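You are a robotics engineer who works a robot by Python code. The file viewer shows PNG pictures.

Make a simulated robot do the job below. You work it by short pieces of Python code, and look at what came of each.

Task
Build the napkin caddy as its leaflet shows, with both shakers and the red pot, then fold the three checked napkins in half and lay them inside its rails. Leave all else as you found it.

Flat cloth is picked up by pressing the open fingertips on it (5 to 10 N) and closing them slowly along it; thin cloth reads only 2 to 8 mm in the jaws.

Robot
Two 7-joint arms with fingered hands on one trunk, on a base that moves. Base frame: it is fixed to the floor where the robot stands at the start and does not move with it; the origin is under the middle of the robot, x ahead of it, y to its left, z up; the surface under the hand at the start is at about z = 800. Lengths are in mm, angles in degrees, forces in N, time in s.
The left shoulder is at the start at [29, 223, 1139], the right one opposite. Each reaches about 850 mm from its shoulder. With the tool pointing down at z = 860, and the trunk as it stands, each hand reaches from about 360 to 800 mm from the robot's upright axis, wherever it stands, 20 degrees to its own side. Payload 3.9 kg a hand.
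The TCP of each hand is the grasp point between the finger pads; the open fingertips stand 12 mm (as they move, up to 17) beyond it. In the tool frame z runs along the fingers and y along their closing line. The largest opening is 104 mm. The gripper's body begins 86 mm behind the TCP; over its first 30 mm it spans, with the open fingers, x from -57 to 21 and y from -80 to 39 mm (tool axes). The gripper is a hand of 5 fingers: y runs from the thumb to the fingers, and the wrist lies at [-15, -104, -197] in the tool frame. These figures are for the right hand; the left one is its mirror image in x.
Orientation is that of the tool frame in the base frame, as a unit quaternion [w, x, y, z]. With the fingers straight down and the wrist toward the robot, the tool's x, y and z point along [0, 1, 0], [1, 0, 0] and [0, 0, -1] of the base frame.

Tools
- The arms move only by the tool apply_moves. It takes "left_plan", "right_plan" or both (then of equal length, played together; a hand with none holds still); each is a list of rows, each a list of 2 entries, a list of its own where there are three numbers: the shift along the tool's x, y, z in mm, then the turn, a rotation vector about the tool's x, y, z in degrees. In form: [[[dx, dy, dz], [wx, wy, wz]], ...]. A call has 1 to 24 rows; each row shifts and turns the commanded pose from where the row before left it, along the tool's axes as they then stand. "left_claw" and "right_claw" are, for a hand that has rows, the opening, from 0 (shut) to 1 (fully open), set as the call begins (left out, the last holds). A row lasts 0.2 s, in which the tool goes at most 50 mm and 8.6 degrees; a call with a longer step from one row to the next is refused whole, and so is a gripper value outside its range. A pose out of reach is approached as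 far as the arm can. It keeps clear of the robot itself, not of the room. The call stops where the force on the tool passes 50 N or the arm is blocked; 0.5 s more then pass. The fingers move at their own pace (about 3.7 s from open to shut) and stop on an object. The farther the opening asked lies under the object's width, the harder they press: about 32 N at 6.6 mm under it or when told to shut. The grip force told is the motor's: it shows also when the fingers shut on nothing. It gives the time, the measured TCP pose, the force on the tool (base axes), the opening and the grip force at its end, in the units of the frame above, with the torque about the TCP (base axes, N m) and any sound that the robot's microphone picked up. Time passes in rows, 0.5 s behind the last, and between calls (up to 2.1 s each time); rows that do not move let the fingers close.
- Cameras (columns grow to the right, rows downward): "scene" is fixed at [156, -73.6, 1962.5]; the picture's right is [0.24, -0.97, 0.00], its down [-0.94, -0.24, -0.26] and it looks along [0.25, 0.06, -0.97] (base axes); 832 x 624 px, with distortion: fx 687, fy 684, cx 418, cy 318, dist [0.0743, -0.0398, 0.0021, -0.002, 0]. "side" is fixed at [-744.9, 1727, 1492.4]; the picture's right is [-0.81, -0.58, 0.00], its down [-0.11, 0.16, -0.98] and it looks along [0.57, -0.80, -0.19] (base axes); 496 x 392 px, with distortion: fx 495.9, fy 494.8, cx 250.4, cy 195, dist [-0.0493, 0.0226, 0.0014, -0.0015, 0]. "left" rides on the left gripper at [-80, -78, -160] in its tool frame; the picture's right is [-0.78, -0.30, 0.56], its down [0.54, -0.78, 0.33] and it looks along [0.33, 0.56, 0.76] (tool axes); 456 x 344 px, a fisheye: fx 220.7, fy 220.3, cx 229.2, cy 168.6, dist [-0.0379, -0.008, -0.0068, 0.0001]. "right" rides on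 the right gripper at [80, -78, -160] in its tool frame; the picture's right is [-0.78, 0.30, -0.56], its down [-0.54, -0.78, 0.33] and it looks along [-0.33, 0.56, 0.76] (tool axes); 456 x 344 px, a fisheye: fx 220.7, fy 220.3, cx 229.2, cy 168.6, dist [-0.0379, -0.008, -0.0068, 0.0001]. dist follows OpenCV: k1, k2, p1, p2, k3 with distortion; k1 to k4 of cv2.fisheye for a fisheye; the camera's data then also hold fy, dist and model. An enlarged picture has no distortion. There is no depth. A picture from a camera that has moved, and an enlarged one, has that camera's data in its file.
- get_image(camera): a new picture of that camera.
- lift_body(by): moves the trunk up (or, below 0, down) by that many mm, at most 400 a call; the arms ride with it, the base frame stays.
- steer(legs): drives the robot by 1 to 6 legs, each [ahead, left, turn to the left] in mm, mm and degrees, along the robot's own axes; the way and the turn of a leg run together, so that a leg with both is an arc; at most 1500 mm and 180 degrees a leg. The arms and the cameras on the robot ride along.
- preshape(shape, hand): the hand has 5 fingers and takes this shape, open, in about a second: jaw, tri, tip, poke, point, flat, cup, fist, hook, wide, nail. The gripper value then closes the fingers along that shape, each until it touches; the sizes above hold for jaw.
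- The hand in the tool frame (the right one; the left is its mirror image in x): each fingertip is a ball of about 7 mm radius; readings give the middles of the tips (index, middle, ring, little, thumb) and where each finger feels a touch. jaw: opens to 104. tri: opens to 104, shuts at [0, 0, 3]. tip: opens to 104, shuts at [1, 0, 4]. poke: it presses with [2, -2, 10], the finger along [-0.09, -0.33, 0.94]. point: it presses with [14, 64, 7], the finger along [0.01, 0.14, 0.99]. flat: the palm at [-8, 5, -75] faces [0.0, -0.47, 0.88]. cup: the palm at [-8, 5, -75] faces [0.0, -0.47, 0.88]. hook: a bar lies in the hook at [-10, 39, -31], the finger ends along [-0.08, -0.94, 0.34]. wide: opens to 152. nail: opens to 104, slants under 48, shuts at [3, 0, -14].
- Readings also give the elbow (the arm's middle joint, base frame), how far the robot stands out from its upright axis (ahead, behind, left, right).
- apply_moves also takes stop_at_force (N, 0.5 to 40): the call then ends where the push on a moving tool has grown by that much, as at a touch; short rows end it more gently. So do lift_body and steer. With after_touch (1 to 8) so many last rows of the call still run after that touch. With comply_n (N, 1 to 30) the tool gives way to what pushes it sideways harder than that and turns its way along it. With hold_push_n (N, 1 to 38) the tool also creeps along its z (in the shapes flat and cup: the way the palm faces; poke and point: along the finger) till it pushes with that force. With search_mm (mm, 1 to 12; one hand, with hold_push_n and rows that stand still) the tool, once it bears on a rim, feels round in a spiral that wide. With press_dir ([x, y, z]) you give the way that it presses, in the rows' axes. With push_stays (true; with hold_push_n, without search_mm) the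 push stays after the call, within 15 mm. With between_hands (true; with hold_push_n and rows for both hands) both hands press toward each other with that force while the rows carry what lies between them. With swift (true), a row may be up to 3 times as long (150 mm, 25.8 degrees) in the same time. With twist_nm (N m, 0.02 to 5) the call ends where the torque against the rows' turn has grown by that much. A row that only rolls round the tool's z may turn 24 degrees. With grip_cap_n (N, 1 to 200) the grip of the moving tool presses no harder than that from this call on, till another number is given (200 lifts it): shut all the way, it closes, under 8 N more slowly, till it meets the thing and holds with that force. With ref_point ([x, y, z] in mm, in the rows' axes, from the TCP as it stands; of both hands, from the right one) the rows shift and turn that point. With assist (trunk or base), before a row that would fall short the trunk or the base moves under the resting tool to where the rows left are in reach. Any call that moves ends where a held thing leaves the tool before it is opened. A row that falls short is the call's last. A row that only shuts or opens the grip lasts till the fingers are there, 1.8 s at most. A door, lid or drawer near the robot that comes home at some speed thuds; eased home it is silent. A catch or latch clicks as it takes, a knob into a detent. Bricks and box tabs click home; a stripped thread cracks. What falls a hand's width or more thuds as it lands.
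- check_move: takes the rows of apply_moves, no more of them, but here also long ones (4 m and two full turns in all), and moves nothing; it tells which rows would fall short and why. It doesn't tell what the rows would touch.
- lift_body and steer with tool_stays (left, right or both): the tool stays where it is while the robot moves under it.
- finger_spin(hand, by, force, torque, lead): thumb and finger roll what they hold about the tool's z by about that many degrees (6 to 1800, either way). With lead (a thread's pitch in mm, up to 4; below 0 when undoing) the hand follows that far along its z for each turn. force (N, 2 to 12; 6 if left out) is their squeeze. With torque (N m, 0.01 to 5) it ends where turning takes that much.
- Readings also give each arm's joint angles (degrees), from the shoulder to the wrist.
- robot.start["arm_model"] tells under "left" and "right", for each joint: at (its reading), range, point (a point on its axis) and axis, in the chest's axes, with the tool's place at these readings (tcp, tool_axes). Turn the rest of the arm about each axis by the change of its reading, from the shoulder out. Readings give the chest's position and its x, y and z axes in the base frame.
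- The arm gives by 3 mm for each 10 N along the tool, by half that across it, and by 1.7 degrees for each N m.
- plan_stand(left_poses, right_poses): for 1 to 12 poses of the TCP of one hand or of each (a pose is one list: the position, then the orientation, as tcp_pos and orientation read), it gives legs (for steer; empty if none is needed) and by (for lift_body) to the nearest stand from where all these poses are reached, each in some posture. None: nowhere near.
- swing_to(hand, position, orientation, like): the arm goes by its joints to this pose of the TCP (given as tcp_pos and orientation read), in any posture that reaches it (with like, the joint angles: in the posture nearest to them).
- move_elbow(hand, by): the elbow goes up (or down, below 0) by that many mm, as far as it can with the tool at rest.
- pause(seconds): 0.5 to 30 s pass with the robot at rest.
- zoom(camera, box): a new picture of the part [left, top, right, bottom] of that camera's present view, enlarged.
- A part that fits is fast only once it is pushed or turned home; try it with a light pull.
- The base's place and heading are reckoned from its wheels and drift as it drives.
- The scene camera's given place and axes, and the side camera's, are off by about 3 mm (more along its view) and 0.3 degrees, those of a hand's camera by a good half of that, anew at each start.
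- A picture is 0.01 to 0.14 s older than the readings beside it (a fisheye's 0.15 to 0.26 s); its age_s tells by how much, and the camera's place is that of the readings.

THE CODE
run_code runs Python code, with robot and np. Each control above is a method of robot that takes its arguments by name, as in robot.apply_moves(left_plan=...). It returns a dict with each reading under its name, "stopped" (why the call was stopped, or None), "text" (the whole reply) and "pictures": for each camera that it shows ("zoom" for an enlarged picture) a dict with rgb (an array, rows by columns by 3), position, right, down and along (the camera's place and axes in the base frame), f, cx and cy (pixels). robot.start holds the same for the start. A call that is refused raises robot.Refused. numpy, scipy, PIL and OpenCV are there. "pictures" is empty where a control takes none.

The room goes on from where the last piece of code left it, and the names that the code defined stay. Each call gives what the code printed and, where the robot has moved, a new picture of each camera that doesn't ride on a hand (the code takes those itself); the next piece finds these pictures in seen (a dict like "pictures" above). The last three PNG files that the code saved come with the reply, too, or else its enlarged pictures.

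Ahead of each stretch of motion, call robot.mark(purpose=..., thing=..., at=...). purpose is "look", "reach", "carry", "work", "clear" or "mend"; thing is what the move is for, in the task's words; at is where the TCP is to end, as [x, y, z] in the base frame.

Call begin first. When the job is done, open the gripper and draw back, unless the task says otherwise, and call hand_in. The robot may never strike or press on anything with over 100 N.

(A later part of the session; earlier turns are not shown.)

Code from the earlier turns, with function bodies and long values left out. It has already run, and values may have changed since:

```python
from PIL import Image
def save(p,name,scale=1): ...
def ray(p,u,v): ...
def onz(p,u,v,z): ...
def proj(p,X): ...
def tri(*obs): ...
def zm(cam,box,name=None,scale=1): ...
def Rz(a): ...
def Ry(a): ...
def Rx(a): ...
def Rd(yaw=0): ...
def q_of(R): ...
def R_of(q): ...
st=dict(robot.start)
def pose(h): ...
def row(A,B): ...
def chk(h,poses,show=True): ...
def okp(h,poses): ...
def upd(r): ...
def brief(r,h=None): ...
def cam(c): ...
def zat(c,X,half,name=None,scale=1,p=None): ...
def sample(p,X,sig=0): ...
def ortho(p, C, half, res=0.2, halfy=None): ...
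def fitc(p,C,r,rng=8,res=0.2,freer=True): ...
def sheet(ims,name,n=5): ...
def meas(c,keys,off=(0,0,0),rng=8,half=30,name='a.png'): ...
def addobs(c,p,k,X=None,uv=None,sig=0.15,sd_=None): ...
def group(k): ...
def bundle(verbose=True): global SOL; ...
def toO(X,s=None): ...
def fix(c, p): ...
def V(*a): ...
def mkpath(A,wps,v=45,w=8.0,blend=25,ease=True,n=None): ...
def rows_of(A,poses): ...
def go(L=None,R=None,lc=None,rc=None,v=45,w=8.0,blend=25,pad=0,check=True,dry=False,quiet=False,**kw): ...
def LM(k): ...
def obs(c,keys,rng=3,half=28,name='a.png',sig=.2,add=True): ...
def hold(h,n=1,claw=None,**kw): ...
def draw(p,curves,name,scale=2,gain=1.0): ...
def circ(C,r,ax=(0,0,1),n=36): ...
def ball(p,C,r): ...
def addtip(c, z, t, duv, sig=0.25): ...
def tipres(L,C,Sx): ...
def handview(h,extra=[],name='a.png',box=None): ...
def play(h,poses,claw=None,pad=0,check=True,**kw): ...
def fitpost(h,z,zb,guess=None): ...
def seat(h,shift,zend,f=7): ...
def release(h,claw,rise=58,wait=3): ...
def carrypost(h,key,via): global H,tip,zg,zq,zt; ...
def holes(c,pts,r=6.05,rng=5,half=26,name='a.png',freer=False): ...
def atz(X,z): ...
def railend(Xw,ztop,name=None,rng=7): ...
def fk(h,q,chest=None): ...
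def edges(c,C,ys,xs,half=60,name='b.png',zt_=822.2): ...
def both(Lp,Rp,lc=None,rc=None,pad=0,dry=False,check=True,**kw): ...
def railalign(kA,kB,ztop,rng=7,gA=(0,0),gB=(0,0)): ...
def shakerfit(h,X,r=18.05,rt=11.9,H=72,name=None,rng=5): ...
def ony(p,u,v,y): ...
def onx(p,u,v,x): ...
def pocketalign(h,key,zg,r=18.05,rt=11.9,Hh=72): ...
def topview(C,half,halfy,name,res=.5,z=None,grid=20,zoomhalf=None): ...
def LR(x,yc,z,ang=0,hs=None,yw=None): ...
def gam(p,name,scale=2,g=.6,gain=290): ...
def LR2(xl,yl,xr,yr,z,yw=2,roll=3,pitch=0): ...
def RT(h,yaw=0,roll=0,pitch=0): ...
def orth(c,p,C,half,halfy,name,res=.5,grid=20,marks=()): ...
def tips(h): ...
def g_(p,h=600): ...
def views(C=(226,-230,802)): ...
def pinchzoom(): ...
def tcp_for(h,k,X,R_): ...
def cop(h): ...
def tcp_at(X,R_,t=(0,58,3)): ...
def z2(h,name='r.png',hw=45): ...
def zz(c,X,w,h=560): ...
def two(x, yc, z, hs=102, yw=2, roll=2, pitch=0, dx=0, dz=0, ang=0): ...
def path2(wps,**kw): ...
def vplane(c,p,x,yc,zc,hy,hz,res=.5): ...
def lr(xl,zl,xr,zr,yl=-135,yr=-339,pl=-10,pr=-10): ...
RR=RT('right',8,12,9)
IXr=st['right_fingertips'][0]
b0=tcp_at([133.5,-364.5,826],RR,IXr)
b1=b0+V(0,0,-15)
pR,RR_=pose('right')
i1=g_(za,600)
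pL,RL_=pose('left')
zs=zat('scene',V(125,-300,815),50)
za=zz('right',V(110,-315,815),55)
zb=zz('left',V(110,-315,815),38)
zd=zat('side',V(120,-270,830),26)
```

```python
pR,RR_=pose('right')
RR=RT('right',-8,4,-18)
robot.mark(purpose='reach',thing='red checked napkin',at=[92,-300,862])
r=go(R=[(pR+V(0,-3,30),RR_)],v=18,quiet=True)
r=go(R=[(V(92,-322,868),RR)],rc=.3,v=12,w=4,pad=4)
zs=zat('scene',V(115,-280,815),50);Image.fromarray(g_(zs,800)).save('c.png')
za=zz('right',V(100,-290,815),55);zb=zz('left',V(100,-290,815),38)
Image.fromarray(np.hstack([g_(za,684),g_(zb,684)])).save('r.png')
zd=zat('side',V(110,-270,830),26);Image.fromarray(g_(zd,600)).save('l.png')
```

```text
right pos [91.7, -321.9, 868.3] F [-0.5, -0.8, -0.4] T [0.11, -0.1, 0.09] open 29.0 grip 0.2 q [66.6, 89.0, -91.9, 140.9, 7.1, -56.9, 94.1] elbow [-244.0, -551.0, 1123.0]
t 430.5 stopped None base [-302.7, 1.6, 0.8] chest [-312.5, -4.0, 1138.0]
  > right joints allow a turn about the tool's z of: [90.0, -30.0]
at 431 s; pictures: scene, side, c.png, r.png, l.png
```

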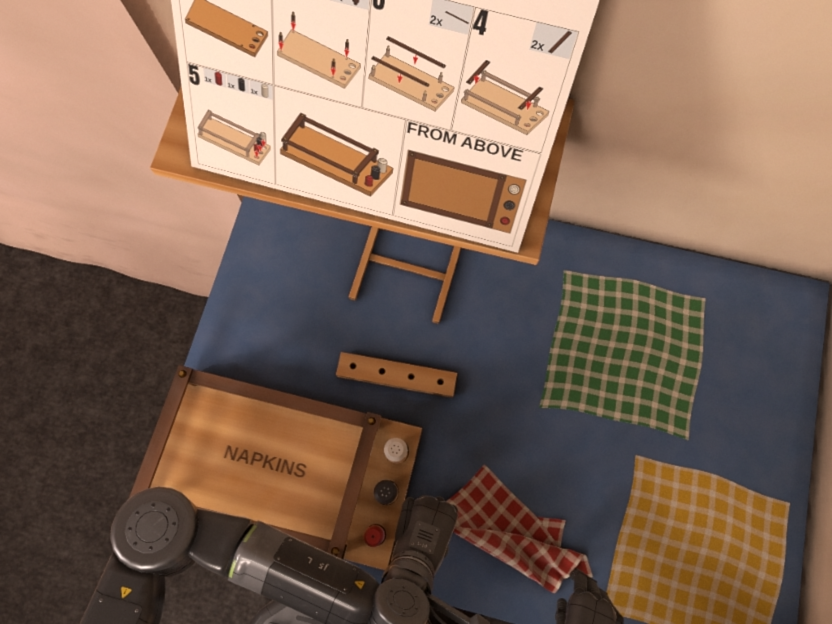

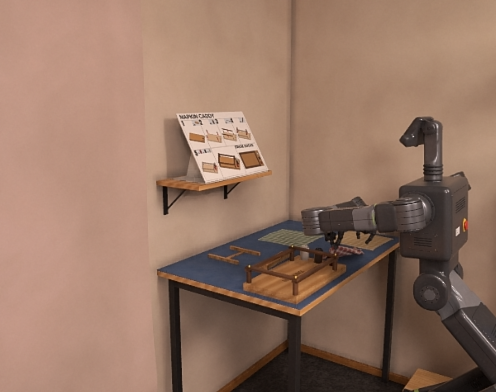

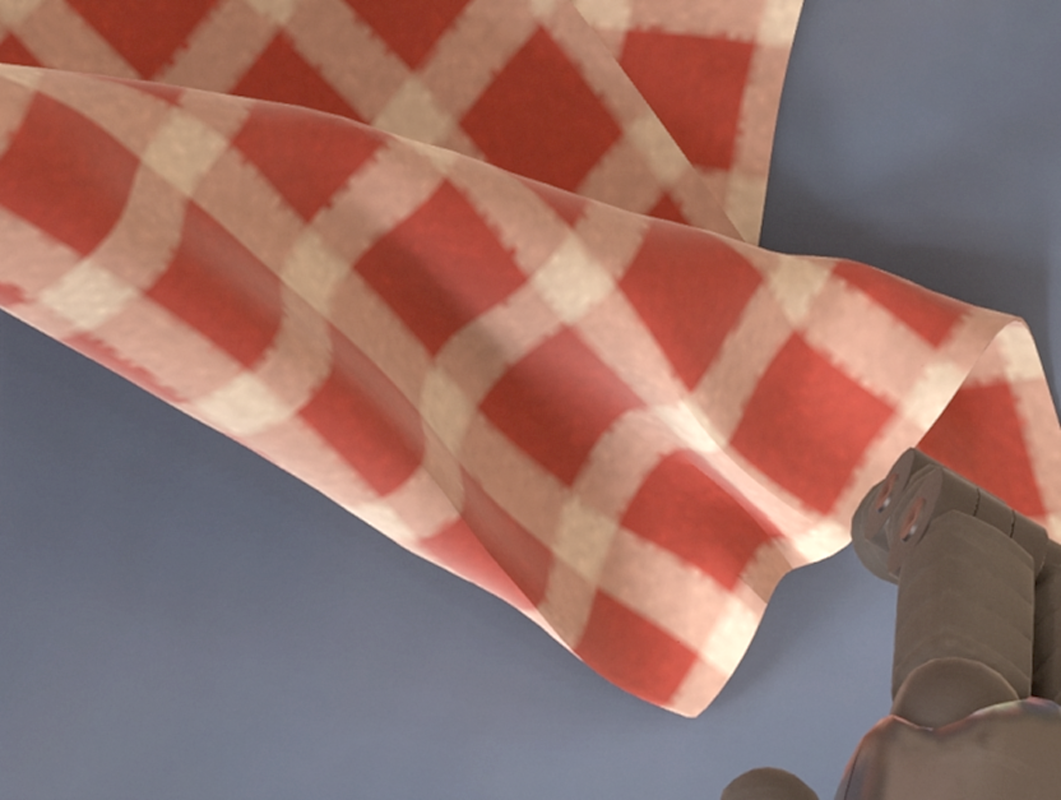

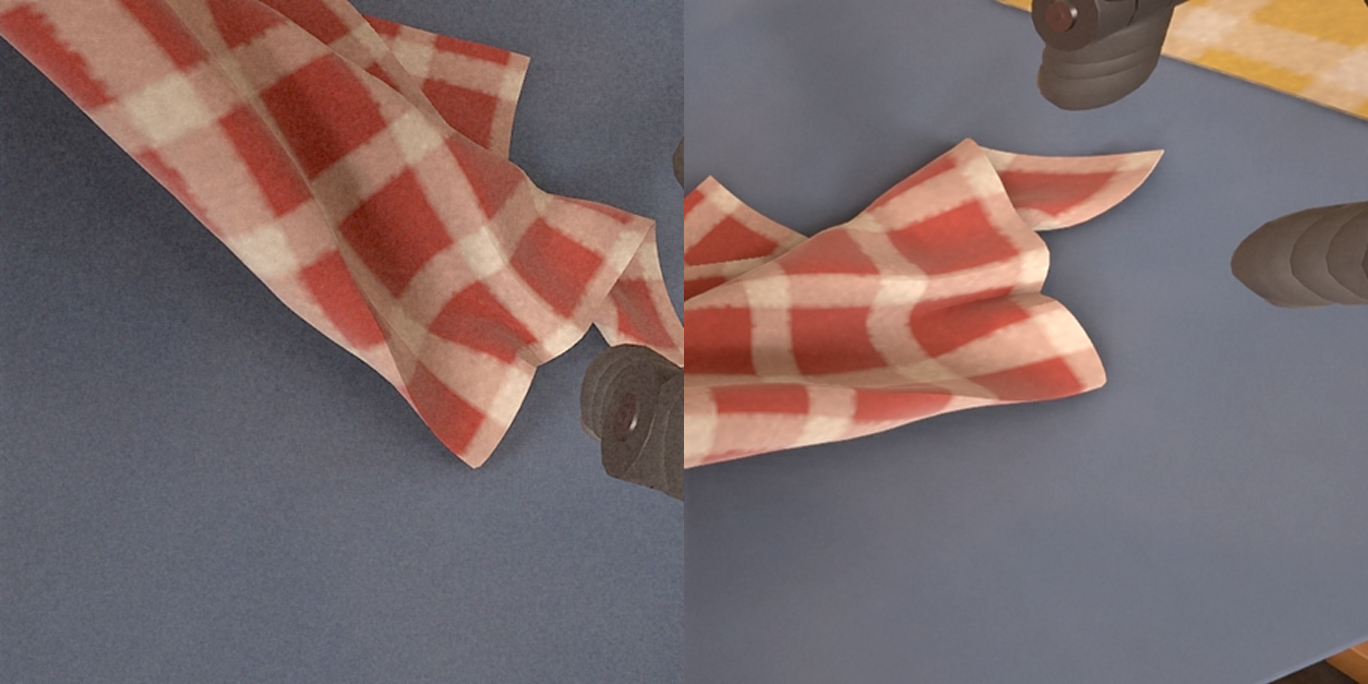

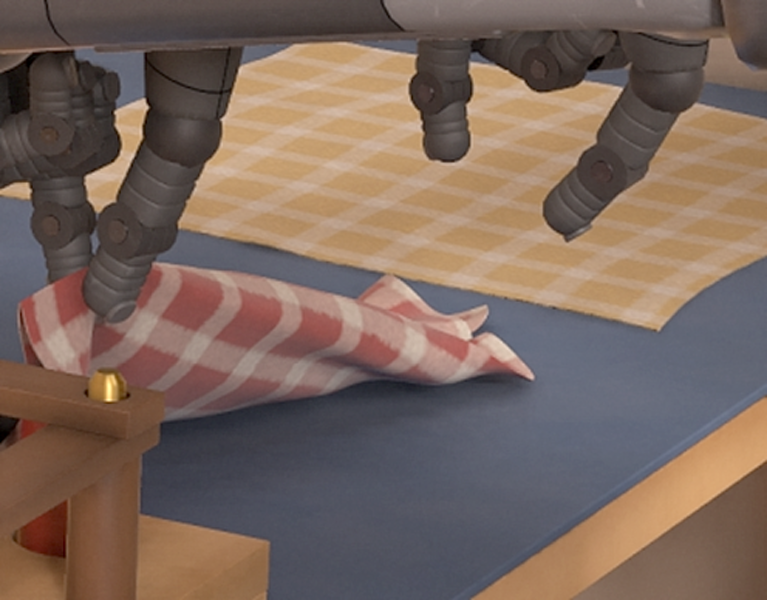

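```python
fs=fix('scene',zs);fa=fix('right',za);fb=fix('left',zb)
k=800/zs['rgb'].shape[0]
for nm,s,a,b in (('3x7',(690,422),(485,250),(213,290)),('4x7',(575,540),(405,335),(232,372)),('3x6',(568,275),(415,140),(84,295)),('foldend',(695,715),(475,467),(421,385)),('5x6',(400,520),(265,255),(145,425)),('fold7',(565,640),(395,370),(285,402)),('4xedge',(735,635),(510,410),(375,330)),('3xedge',(815,540),(560,335),(348,272)),('5x5',(240,405),(165,105),(15,445))):
    print(nm,tri((fs,s[0]/k,s[1]/k),(fa,a[0]/1.5,a[1]/1.5),(fb,b[0]/1.5,b[1]/1.5)))
```

```text
3x7 (array([ 119.4, -306.2,  813.1]), [0.4, 0.5, 0.7])
4x7 (array([  99.4, -294.7,  805.8]), [0.7, 0.8, 0.8])
3x6 (array([ 135.2, -283.7,  819.9]), [0.8, 0.4, 0.9])
foldend (array([  78.5, -317.3,  800.3]), [0.7, 0.5, 1.1])
5x6 (array([  95.8, -264. ,  822.8]), [1.6, 2.3, 1.0])
fold7 (array([  86.1, -292.8,  813.4]), [1.3, 0.6, 1.0])
4xedge (array([  91.6, -321. ,  803.9]), [0.9, 0.8, 0.7])
3xedge (array([ 107.2, -328. ,  809.3]), [0.7, 0.8, 1.4])
5x5 (array([ 105.4, -236.7,  838.5]), [1.7, 1.5, 2.7])
at 431 s; pictures: none, as the robot has not moved
```

```python
RR=RT('right',-13,4,-4)
b=V(93,-287,815.5)
robot.mark(purpose='reach',thing='red checked napkin',at=list(b))
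r=go(R=[(b+V(0,-2,26),RR),(b,RR)],v=14,blend=6,pad=2)
print(np.round(tips('right'),1))
za=zm('right',[170,160,270,260]);zb=zz('left',V(95,-287,812),30)
Image.fromarray(np.hstack([g_(za,684),g_(zb,684)])).save('r.png')
zd=zat('side',V(100,-280,820),18);Image.fromarray(g_(zd,600)).save('l.png')
```

```text
right pos [92.6, -287.2, 815.7] F [-0.1, -0.3, 0.1] T [0.06, 0.0, 0.03] open 29.0 grip 0.0 q [65.9, 75.9, -90.5, 134.5, 22.5, -66.6, 91.3] elbow [-180.0, -536.0, 1089.0]
t 432.2 stopped None base [-302.7, 1.6, 0.8] chest [-312.2, -3.9, 1138.0]
  > right joints allow a turn about the tool's z of: [90.0, -40.0]
[[ 115.3 -292.9  812.6]
 [  83.6 -296.3  861.5]
 [  70.2 -281.7  811.4]]
at 432 s; pictures: scene, side, r.png, l.png
```

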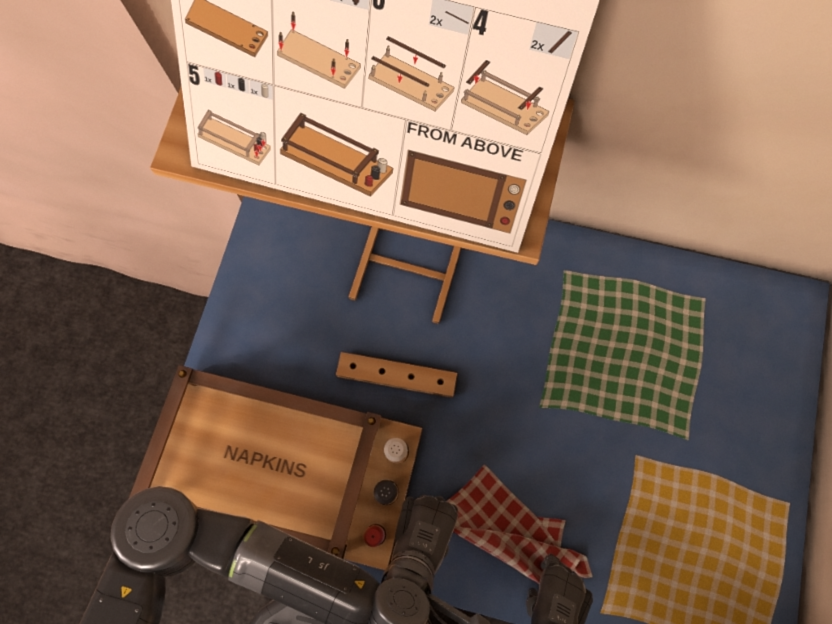

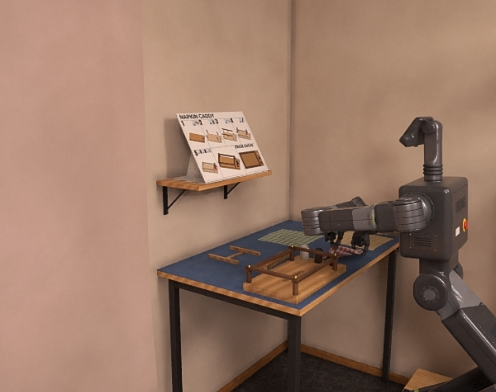

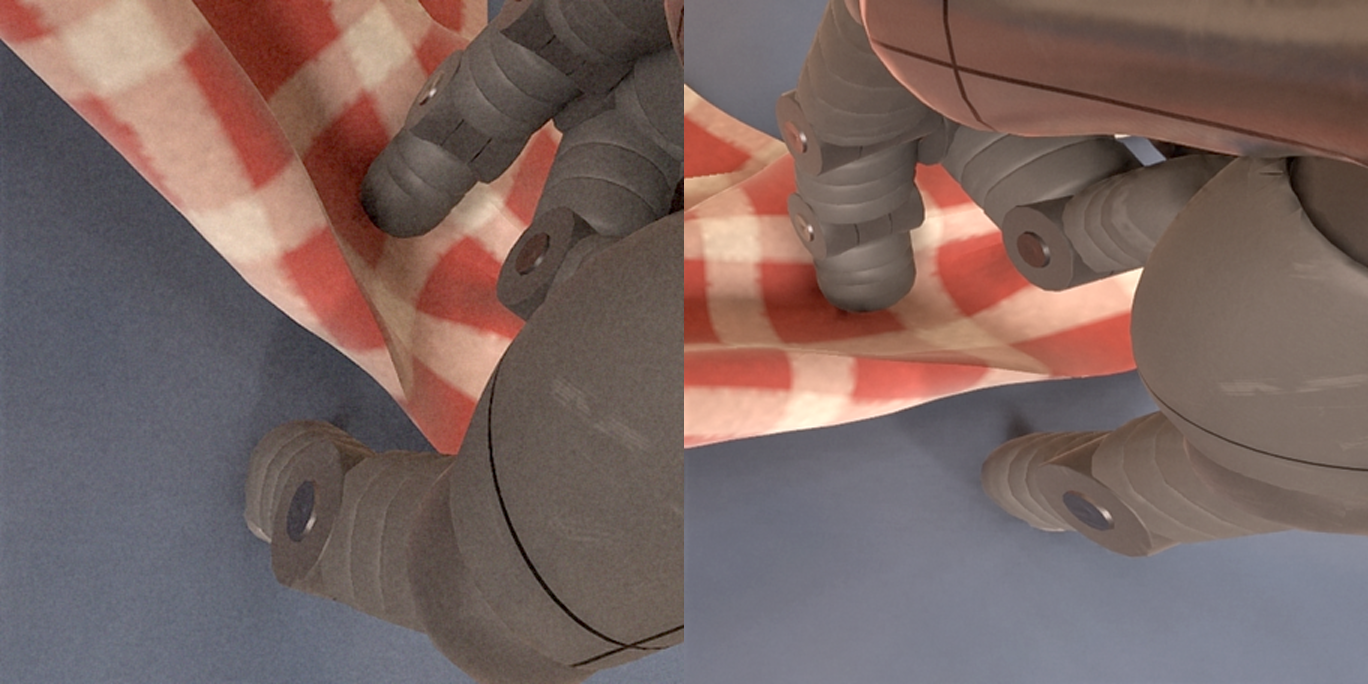

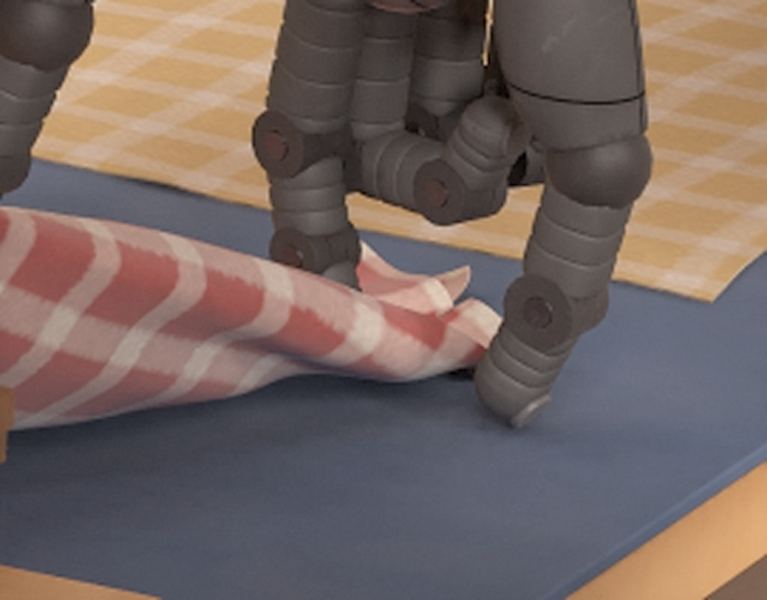

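```python
pR,RR_=pose('right')
r=play('right',[(pR+V(1,4,-1.3),RR_)])
r=hold('right',5,claw=0,grip_cap_n=7)
za=zm('right',[170,160,270,260]);i1=g_(za,600)
pR,RR_=pose('right');pL,RL_=pose('left')
robot.mark(purpose='carry',thing='red checked napkin',at=[125,-290,875])
r=go(L=[(pL+V(3,0,4),RL_)],R=[(pR+V(2,-1,20),RR_),(V(122,-289,878),RT('right',4,5,-6))],v=14,pad=2)
za=zm('right',[170,160,270,260])
Image.fromarray(np.hstack([i1,g_(za,600)])).save('r.png')
Image.fromarray(np.hstack([g_(cam('left'),600),g_(cam('right'),600)])).save('l.png')
topview([170,-230,808],110,160,'c.png',res=.4)
```

```text
right pos [94.6, -283.7, 814.8] F [-0.4, -0.6, -0.1] T [0.1, -0.05, 0.03] open 29.0 grip 0.1 q [69.4, 74.9, -94.4, 134.2, 22.2, -66.8, 92.7] elbow [-173.0, -534.0, 1091.0]
t 432.8 stopped None base [-302.7, 1.6, 0.8] chest [-312.2, -3.7, 1138.3]
  > right joints allow a turn about the tool's z of: [90.0, -40.0]
[[-0.7, 23.1, 4.6], [-7.7, -3.6, -46.8], [-25.3, -6.2, -54.9], [-36.0, -8.4, -62.1], [0.0, -23.3, 2.7]]
right pos [94.4, -283.8, 814.6] F [0.1, -0.5, 0.5] T [0.11, -0.06, 0.04] open 0.0 grip 6.8 q [69.4, 75.0, -94.4, 134.2, 22.2, -66.8, 92.7] elbow [-173.0, -534.0, 1091.0]
t 435.6 stopped None base [-302.7, 1.6, 0.8] chest [-312.2, -3.8, 1138.2]
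  > right joints allow a turn about the tool's z of: [90.0, -40.0]
[[0.6, 6.0, 5.6], [-7.7, -1.5, -59.4], [-24.5, -5.7, -65.2], [-37.0, -6.3, -69.7], [-0.4, -8.0, 3.7]]
left pos [137.9, -113.9, 880.7] F [0.5, -0.4, 0.2] T [0.05, 0.08, 0.02] open 0.0 grip 8.2 q [82.8, 2.9, -91.4, 102.0, 37.4, -90.9, 93.6] elbow [46.0, 222.0, 1072.0]
right pos [122.5, -288.4, 877.8] F [-0.5, -0.4, -0.2] T [0.08, -0.08, 0.02] open 0.0 grip 6.5 q [77.4, 81.7, -88.7, 131.2, 41.9, -51.3, 64.5] elbow [-203.0, -545.0, 1117.0]
t 437.6 stopped None base [-302.7, 1.6, 0.8] chest [-312.2, -4.0, 1138.2]
  > left joints allow a turn about the tool's z of: [190.0, -90.0]
  > right joints allow a turn about the tool's z of: [110.0, -220.0]
at 441 s; pictures: scene, side, r.png, l.png, c.png
```

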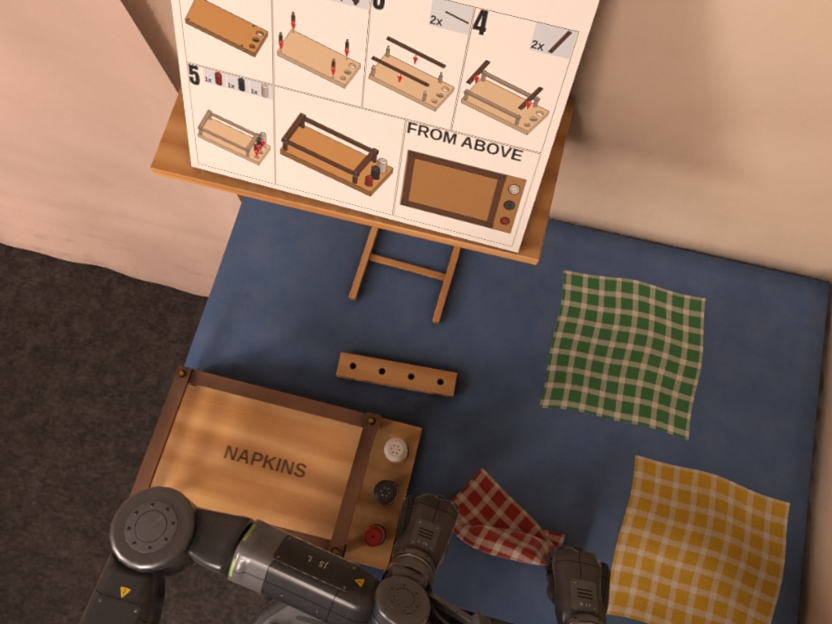

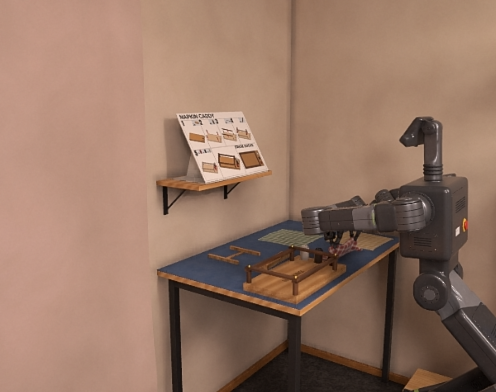

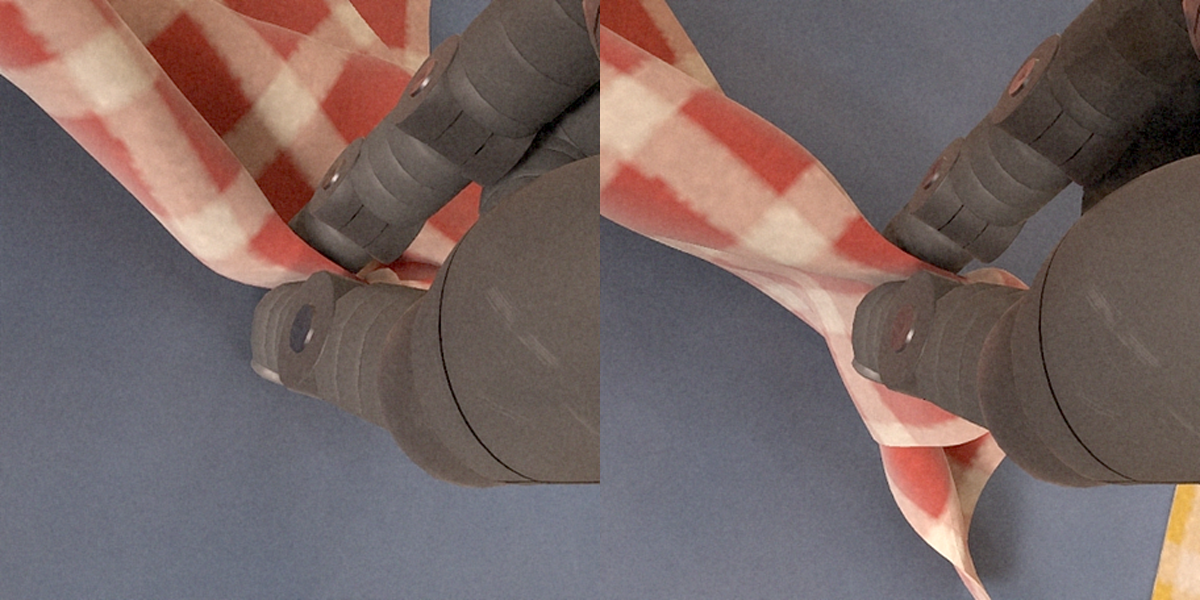

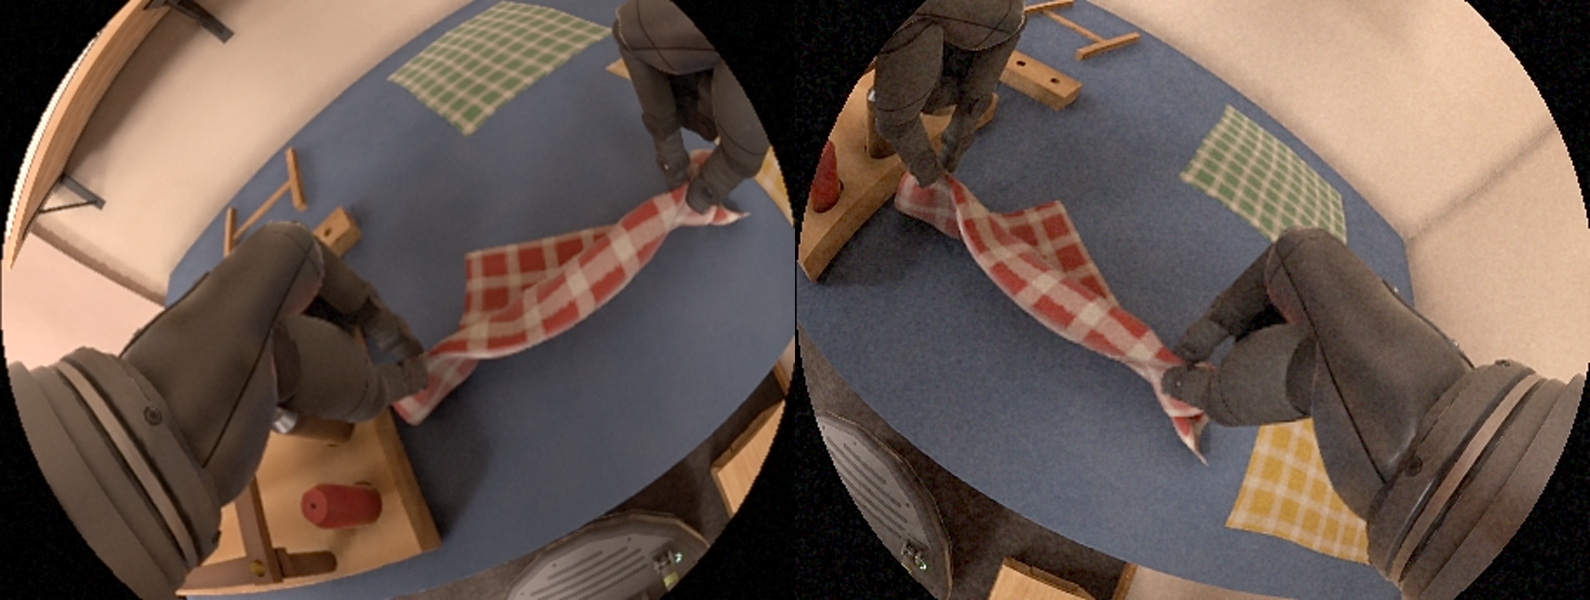

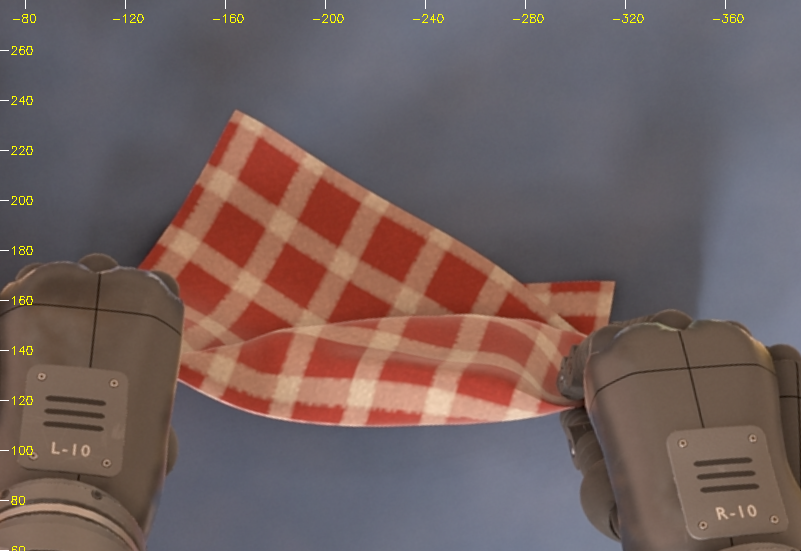

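```python
kw=dict(hs=88,yw=7,roll=4,pitch=-10)
robot.mark(purpose='carry',thing='red checked napkin',at=[160,-114,1075])
r=path2([two(160,-202,1075,**kw)],v=30,pad=3)
pl=cam('left'); pr=cam('right')
Image.fromarray(np.hstack([g_(pl,600),g_(pr,600)])).save('l.png')
zs=zat('side',V(160,-207,990),40); z3=zat('scene',V(160,-210,1020),100)
Image.fromarray(np.hstack([g_(zs,560),g_(z3,560)])).save('r.png')
Image.fromarray(np.hstack([vplane('left',pl,158,-210,985,150,110),vplane('right',pr,158,-210,985,150,110)])).save('c.png')
```

```text
left pos [160.5, -114.8, 1075.8] F [0.6, -0.4, 0.2] T [0.06, 0.1, 0.03] open 0.0 grip 8.2 q [99.3, 2.8, -74.0, 100.1, 50.7, -98.6, 83.2] elbow [51.0, 222.0, 1171.0]
right pos [159.7, -290.3, 1074.9] F [-0.4, -0.5, -0.1] T [0.08, -0.04, 0.02] open 0.0 grip 7.5 q [97.8, 76.1, -70.2, 123.1, 74.8, -72.0, 44.6] elbow [-171.0, -537.0, 1149.0]
t 444.8 stopped None base [-302.7, 1.6, 0.8] chest [-311.9, -4.0, 1137.9]
  > left joints allow a turn about the tool's z of: [170.0, -80.0]
  > right joints allow a turn about the tool's z of: [150.0, -200.0]
at 448 s; pictures: scene, side, l.png, r.png, c.png
```

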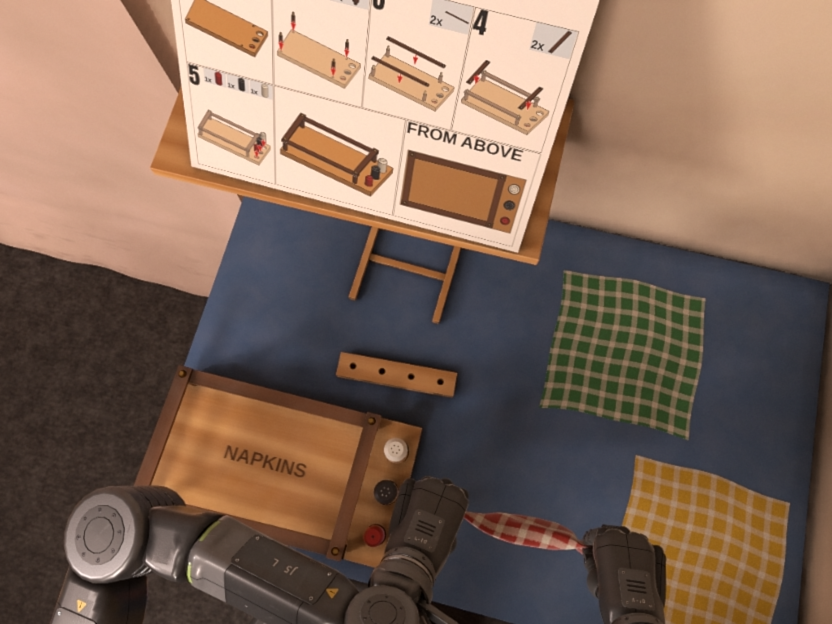

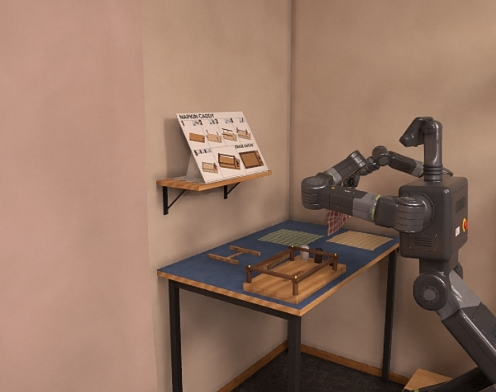

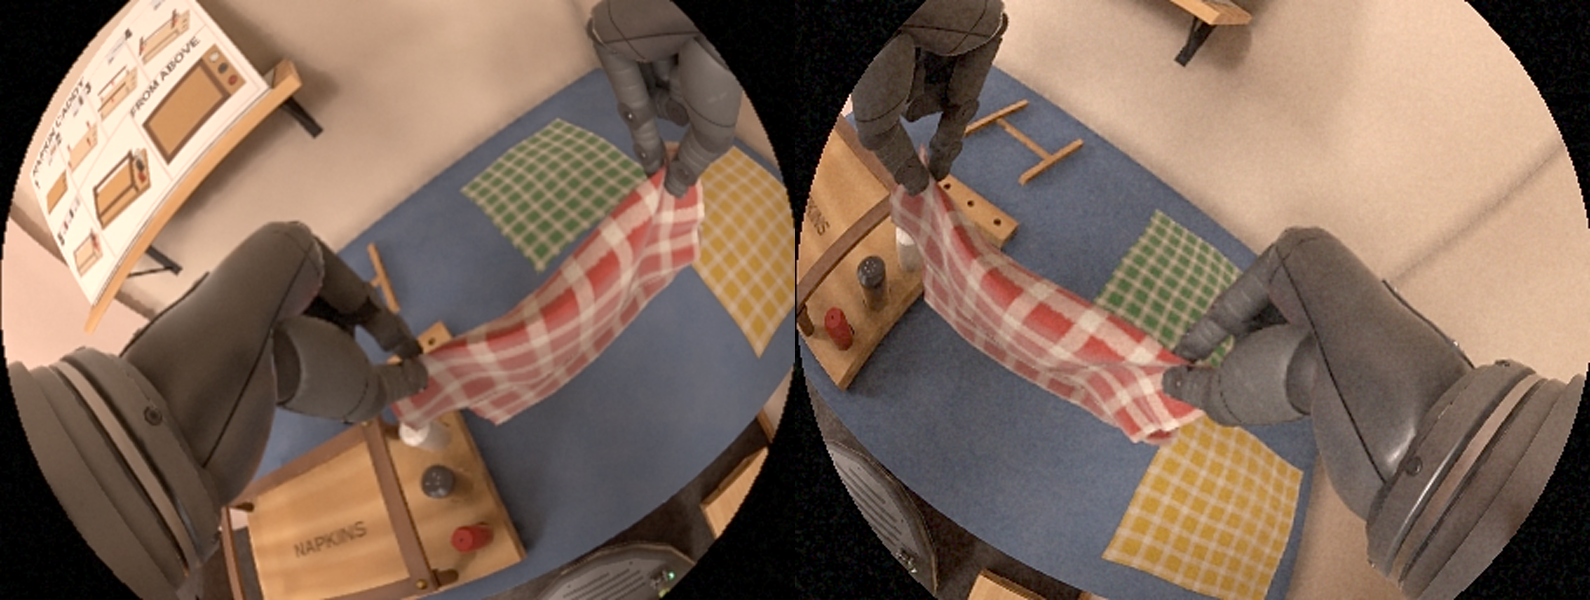

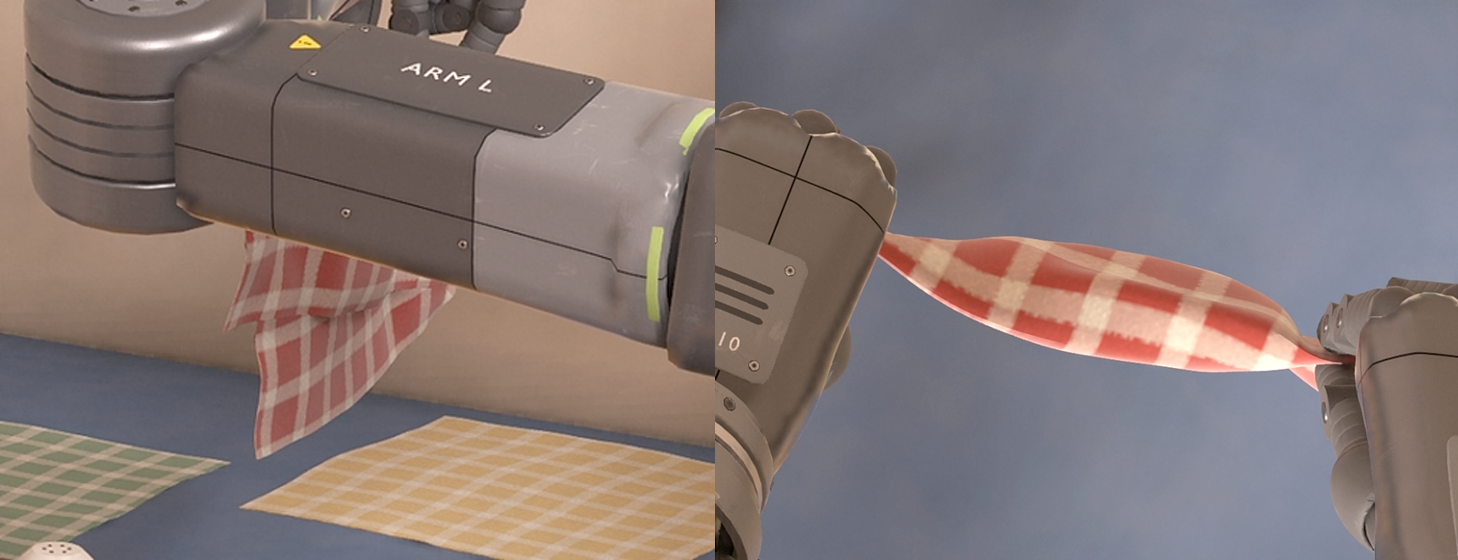

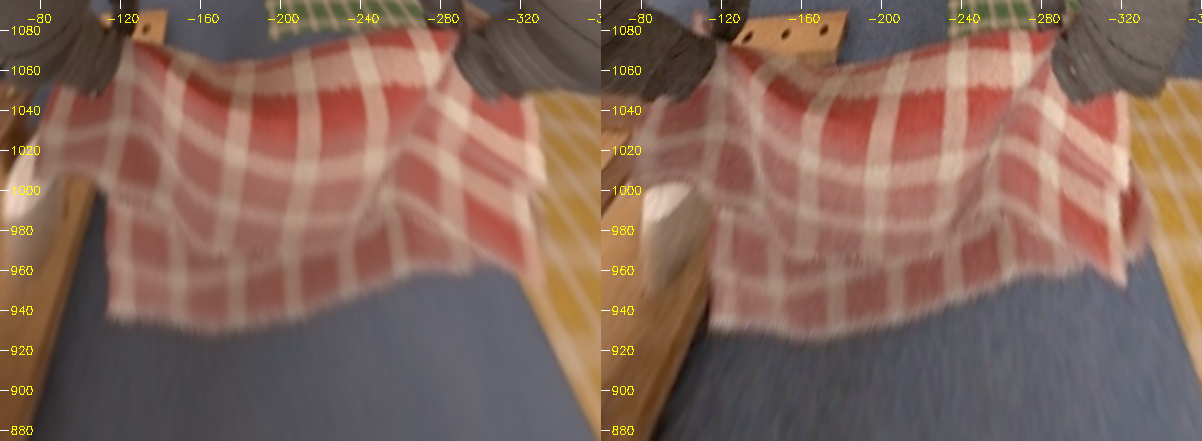

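```python
kw=dict(hs=86,yw=7,roll=4,pitch=-10)
robot.mark(purpose='carry',thing='red checked napkin',at=[112,262,1030])
W=[two(155,-150,1070,dz=20,**dict(kw,hs=87.5)),two(135,150,1064,dz=46,**kw),two(125,176,1050,dz=46,**kw),two(112,176,1006,dz=46,**kw)]
r=path2(W,v=30,blend=20,pad=3)
def cadviews(x=110,z=930):
    pl=cam('left'); pr=cam('right')
    Image.fromarray(np.hstack([g_(pl,600),g_(pr,600)])).save('l.png')
    zs=zat('side',V(140,178,z-30),60); z3=zat('scene',V(158,178,850),130)
    Image.fromarray(np.hstack([g_(zs,600),g_(z3,600)])).save('r.png')
    return pl,pr,zs,z3
pl,pr,zs,z3=cadviews()
Image.fromarray(np.hstack([vplane('left',pl,110,178,935,160,110),vplane('right',pr,110,178,935,160,110)])).save('c.png')
```

```text
left pos [113.0, 263.4, 1027.9] F [0.8, -0.3, 0.1] T [0.04, 0.12, 0.02] open 0.0 grip 8.2 q [85.8, 78.7, -64.9, 135.6, 66.5, -70.2, 54.3] elbow [-197.0, 541.0, 1132.0]
right pos [112.5, 90.5, 983.1] F [-0.5, -0.4, 0.0] T [0.09, -0.05, 0.01] open 0.0 grip 7.0 q [97.2, 8.3, -88.3, 116.2, 46.8, -96.1, 100.6] elbow [56.0, -248.0, 1154.0]
t 453.9 stopped None base [-302.7, 1.6, 0.8] chest [-312.1, 0.4, 1137.7]
  > left joints allow a turn about the tool's z of: [220.0, -110.0]
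  > right joints allow a turn about the tool's z of: [80.0, -250.0]
at 457 s; pictures: scene, side, l.png, r.png, c.png
```

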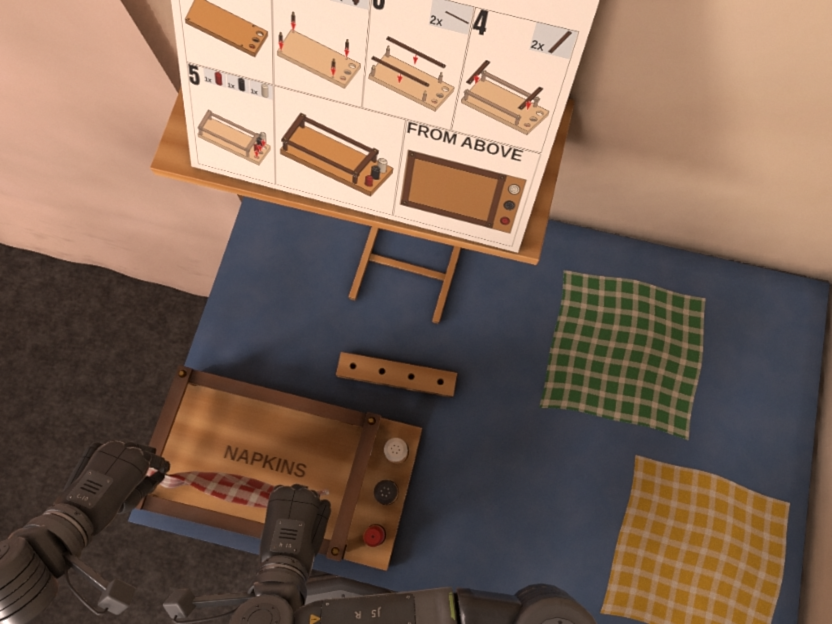

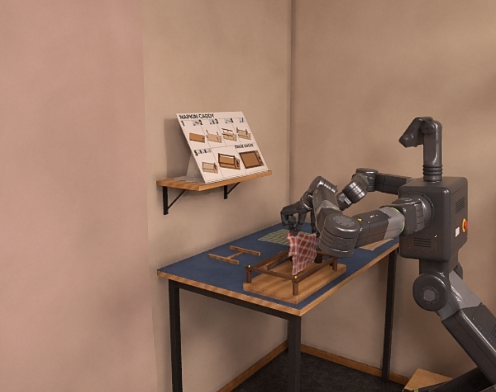

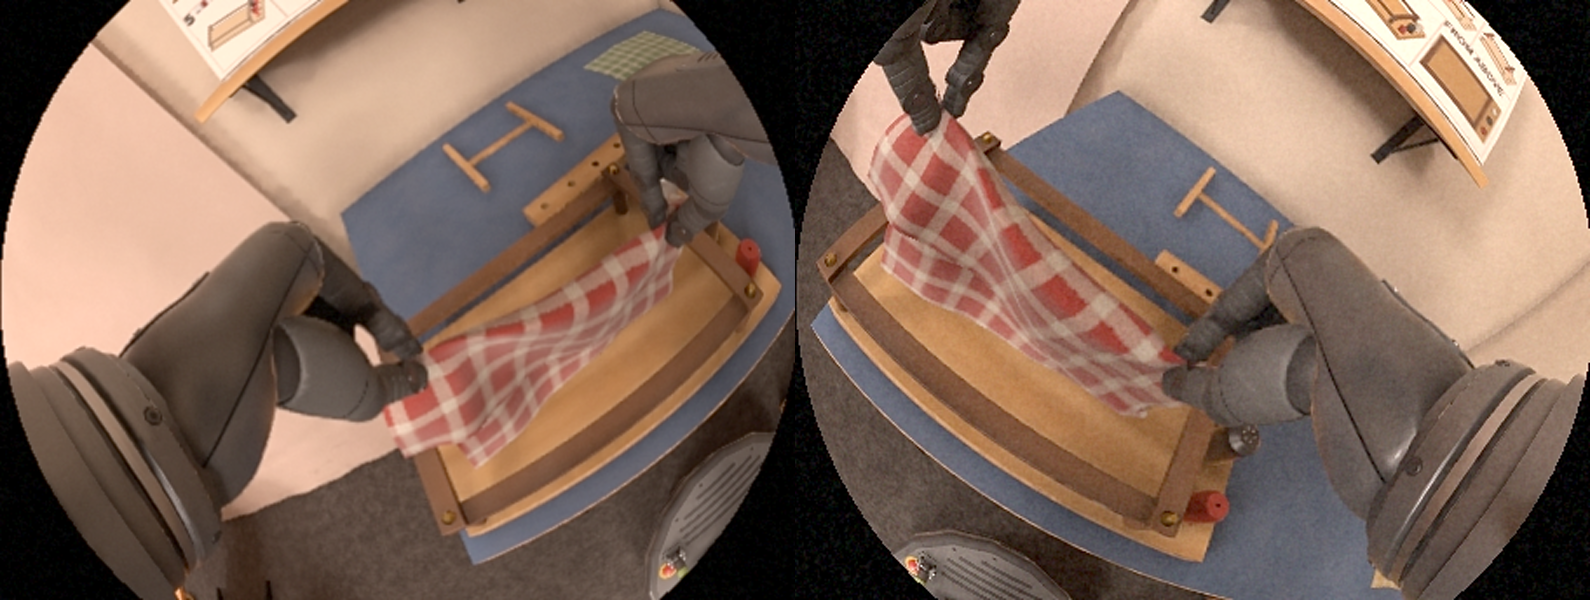

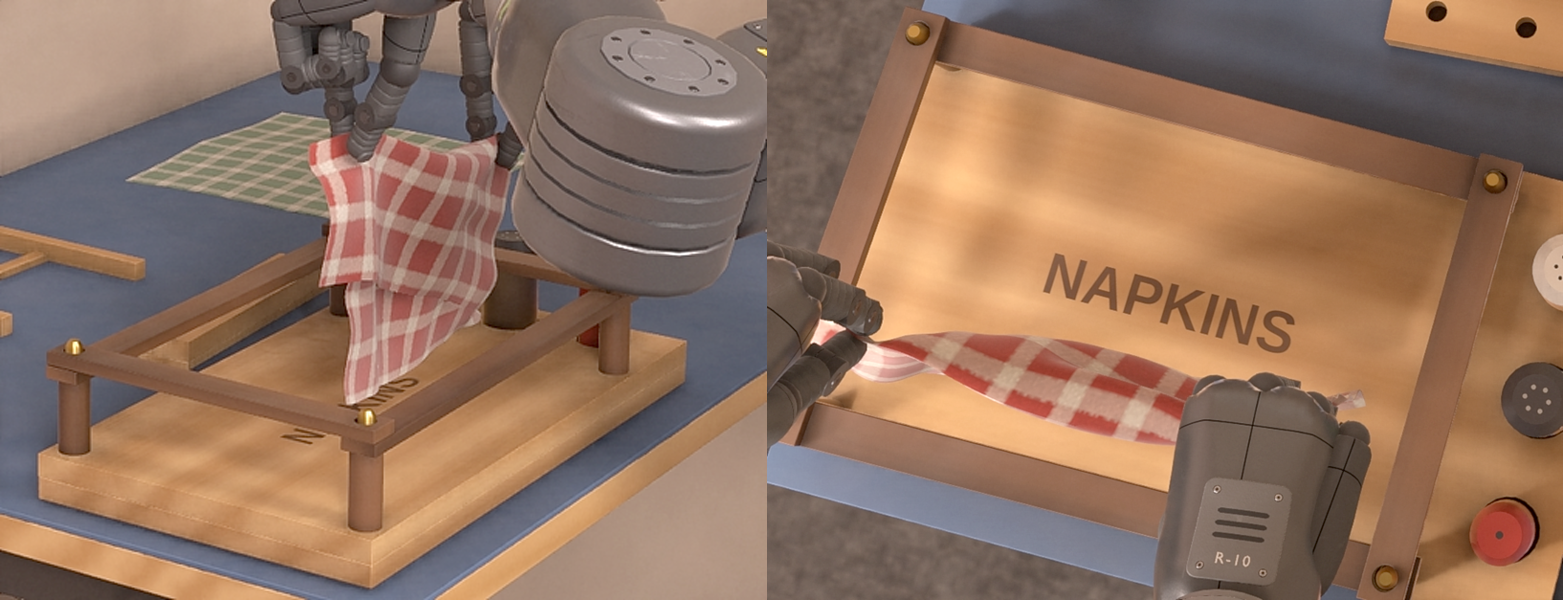

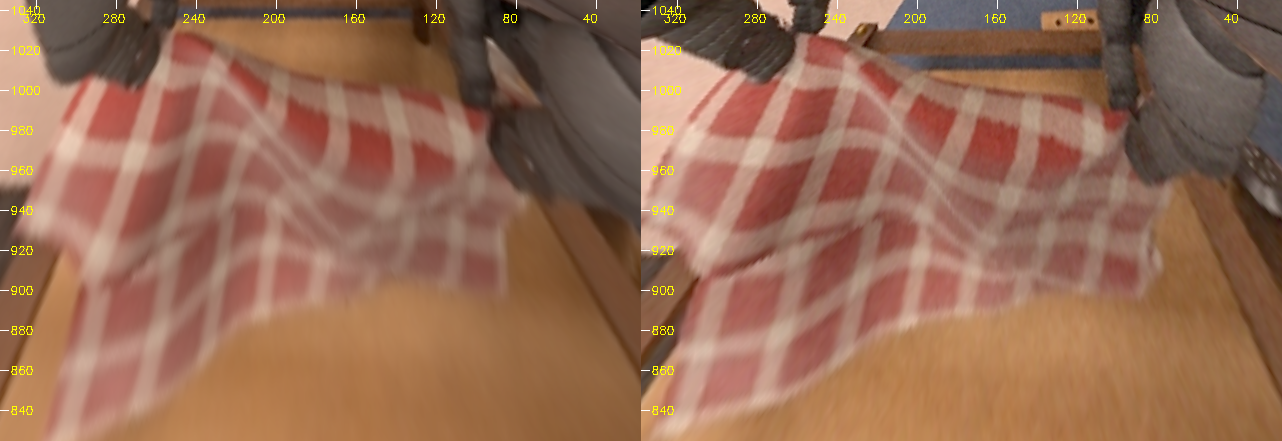

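```python
print(pose('left'),pose('right'))
cadviews()
```

```text
(array([ 113. ,  263.4, 1027.9]), array([[ 0.12,  0.98,  0.17],
       [ 0.99, -0.1 , -0.09],
       [-0.07,  0.18, -0.98]])) (array([112.5,  90.5, 983.1]), array([[-0.12,  0.98,  0.17],
       [ 0.99,  0.11,  0.09],
       [ 0.07,  0.17, -0.98]]))
at 462 s; pictures: l.png, r.png
```

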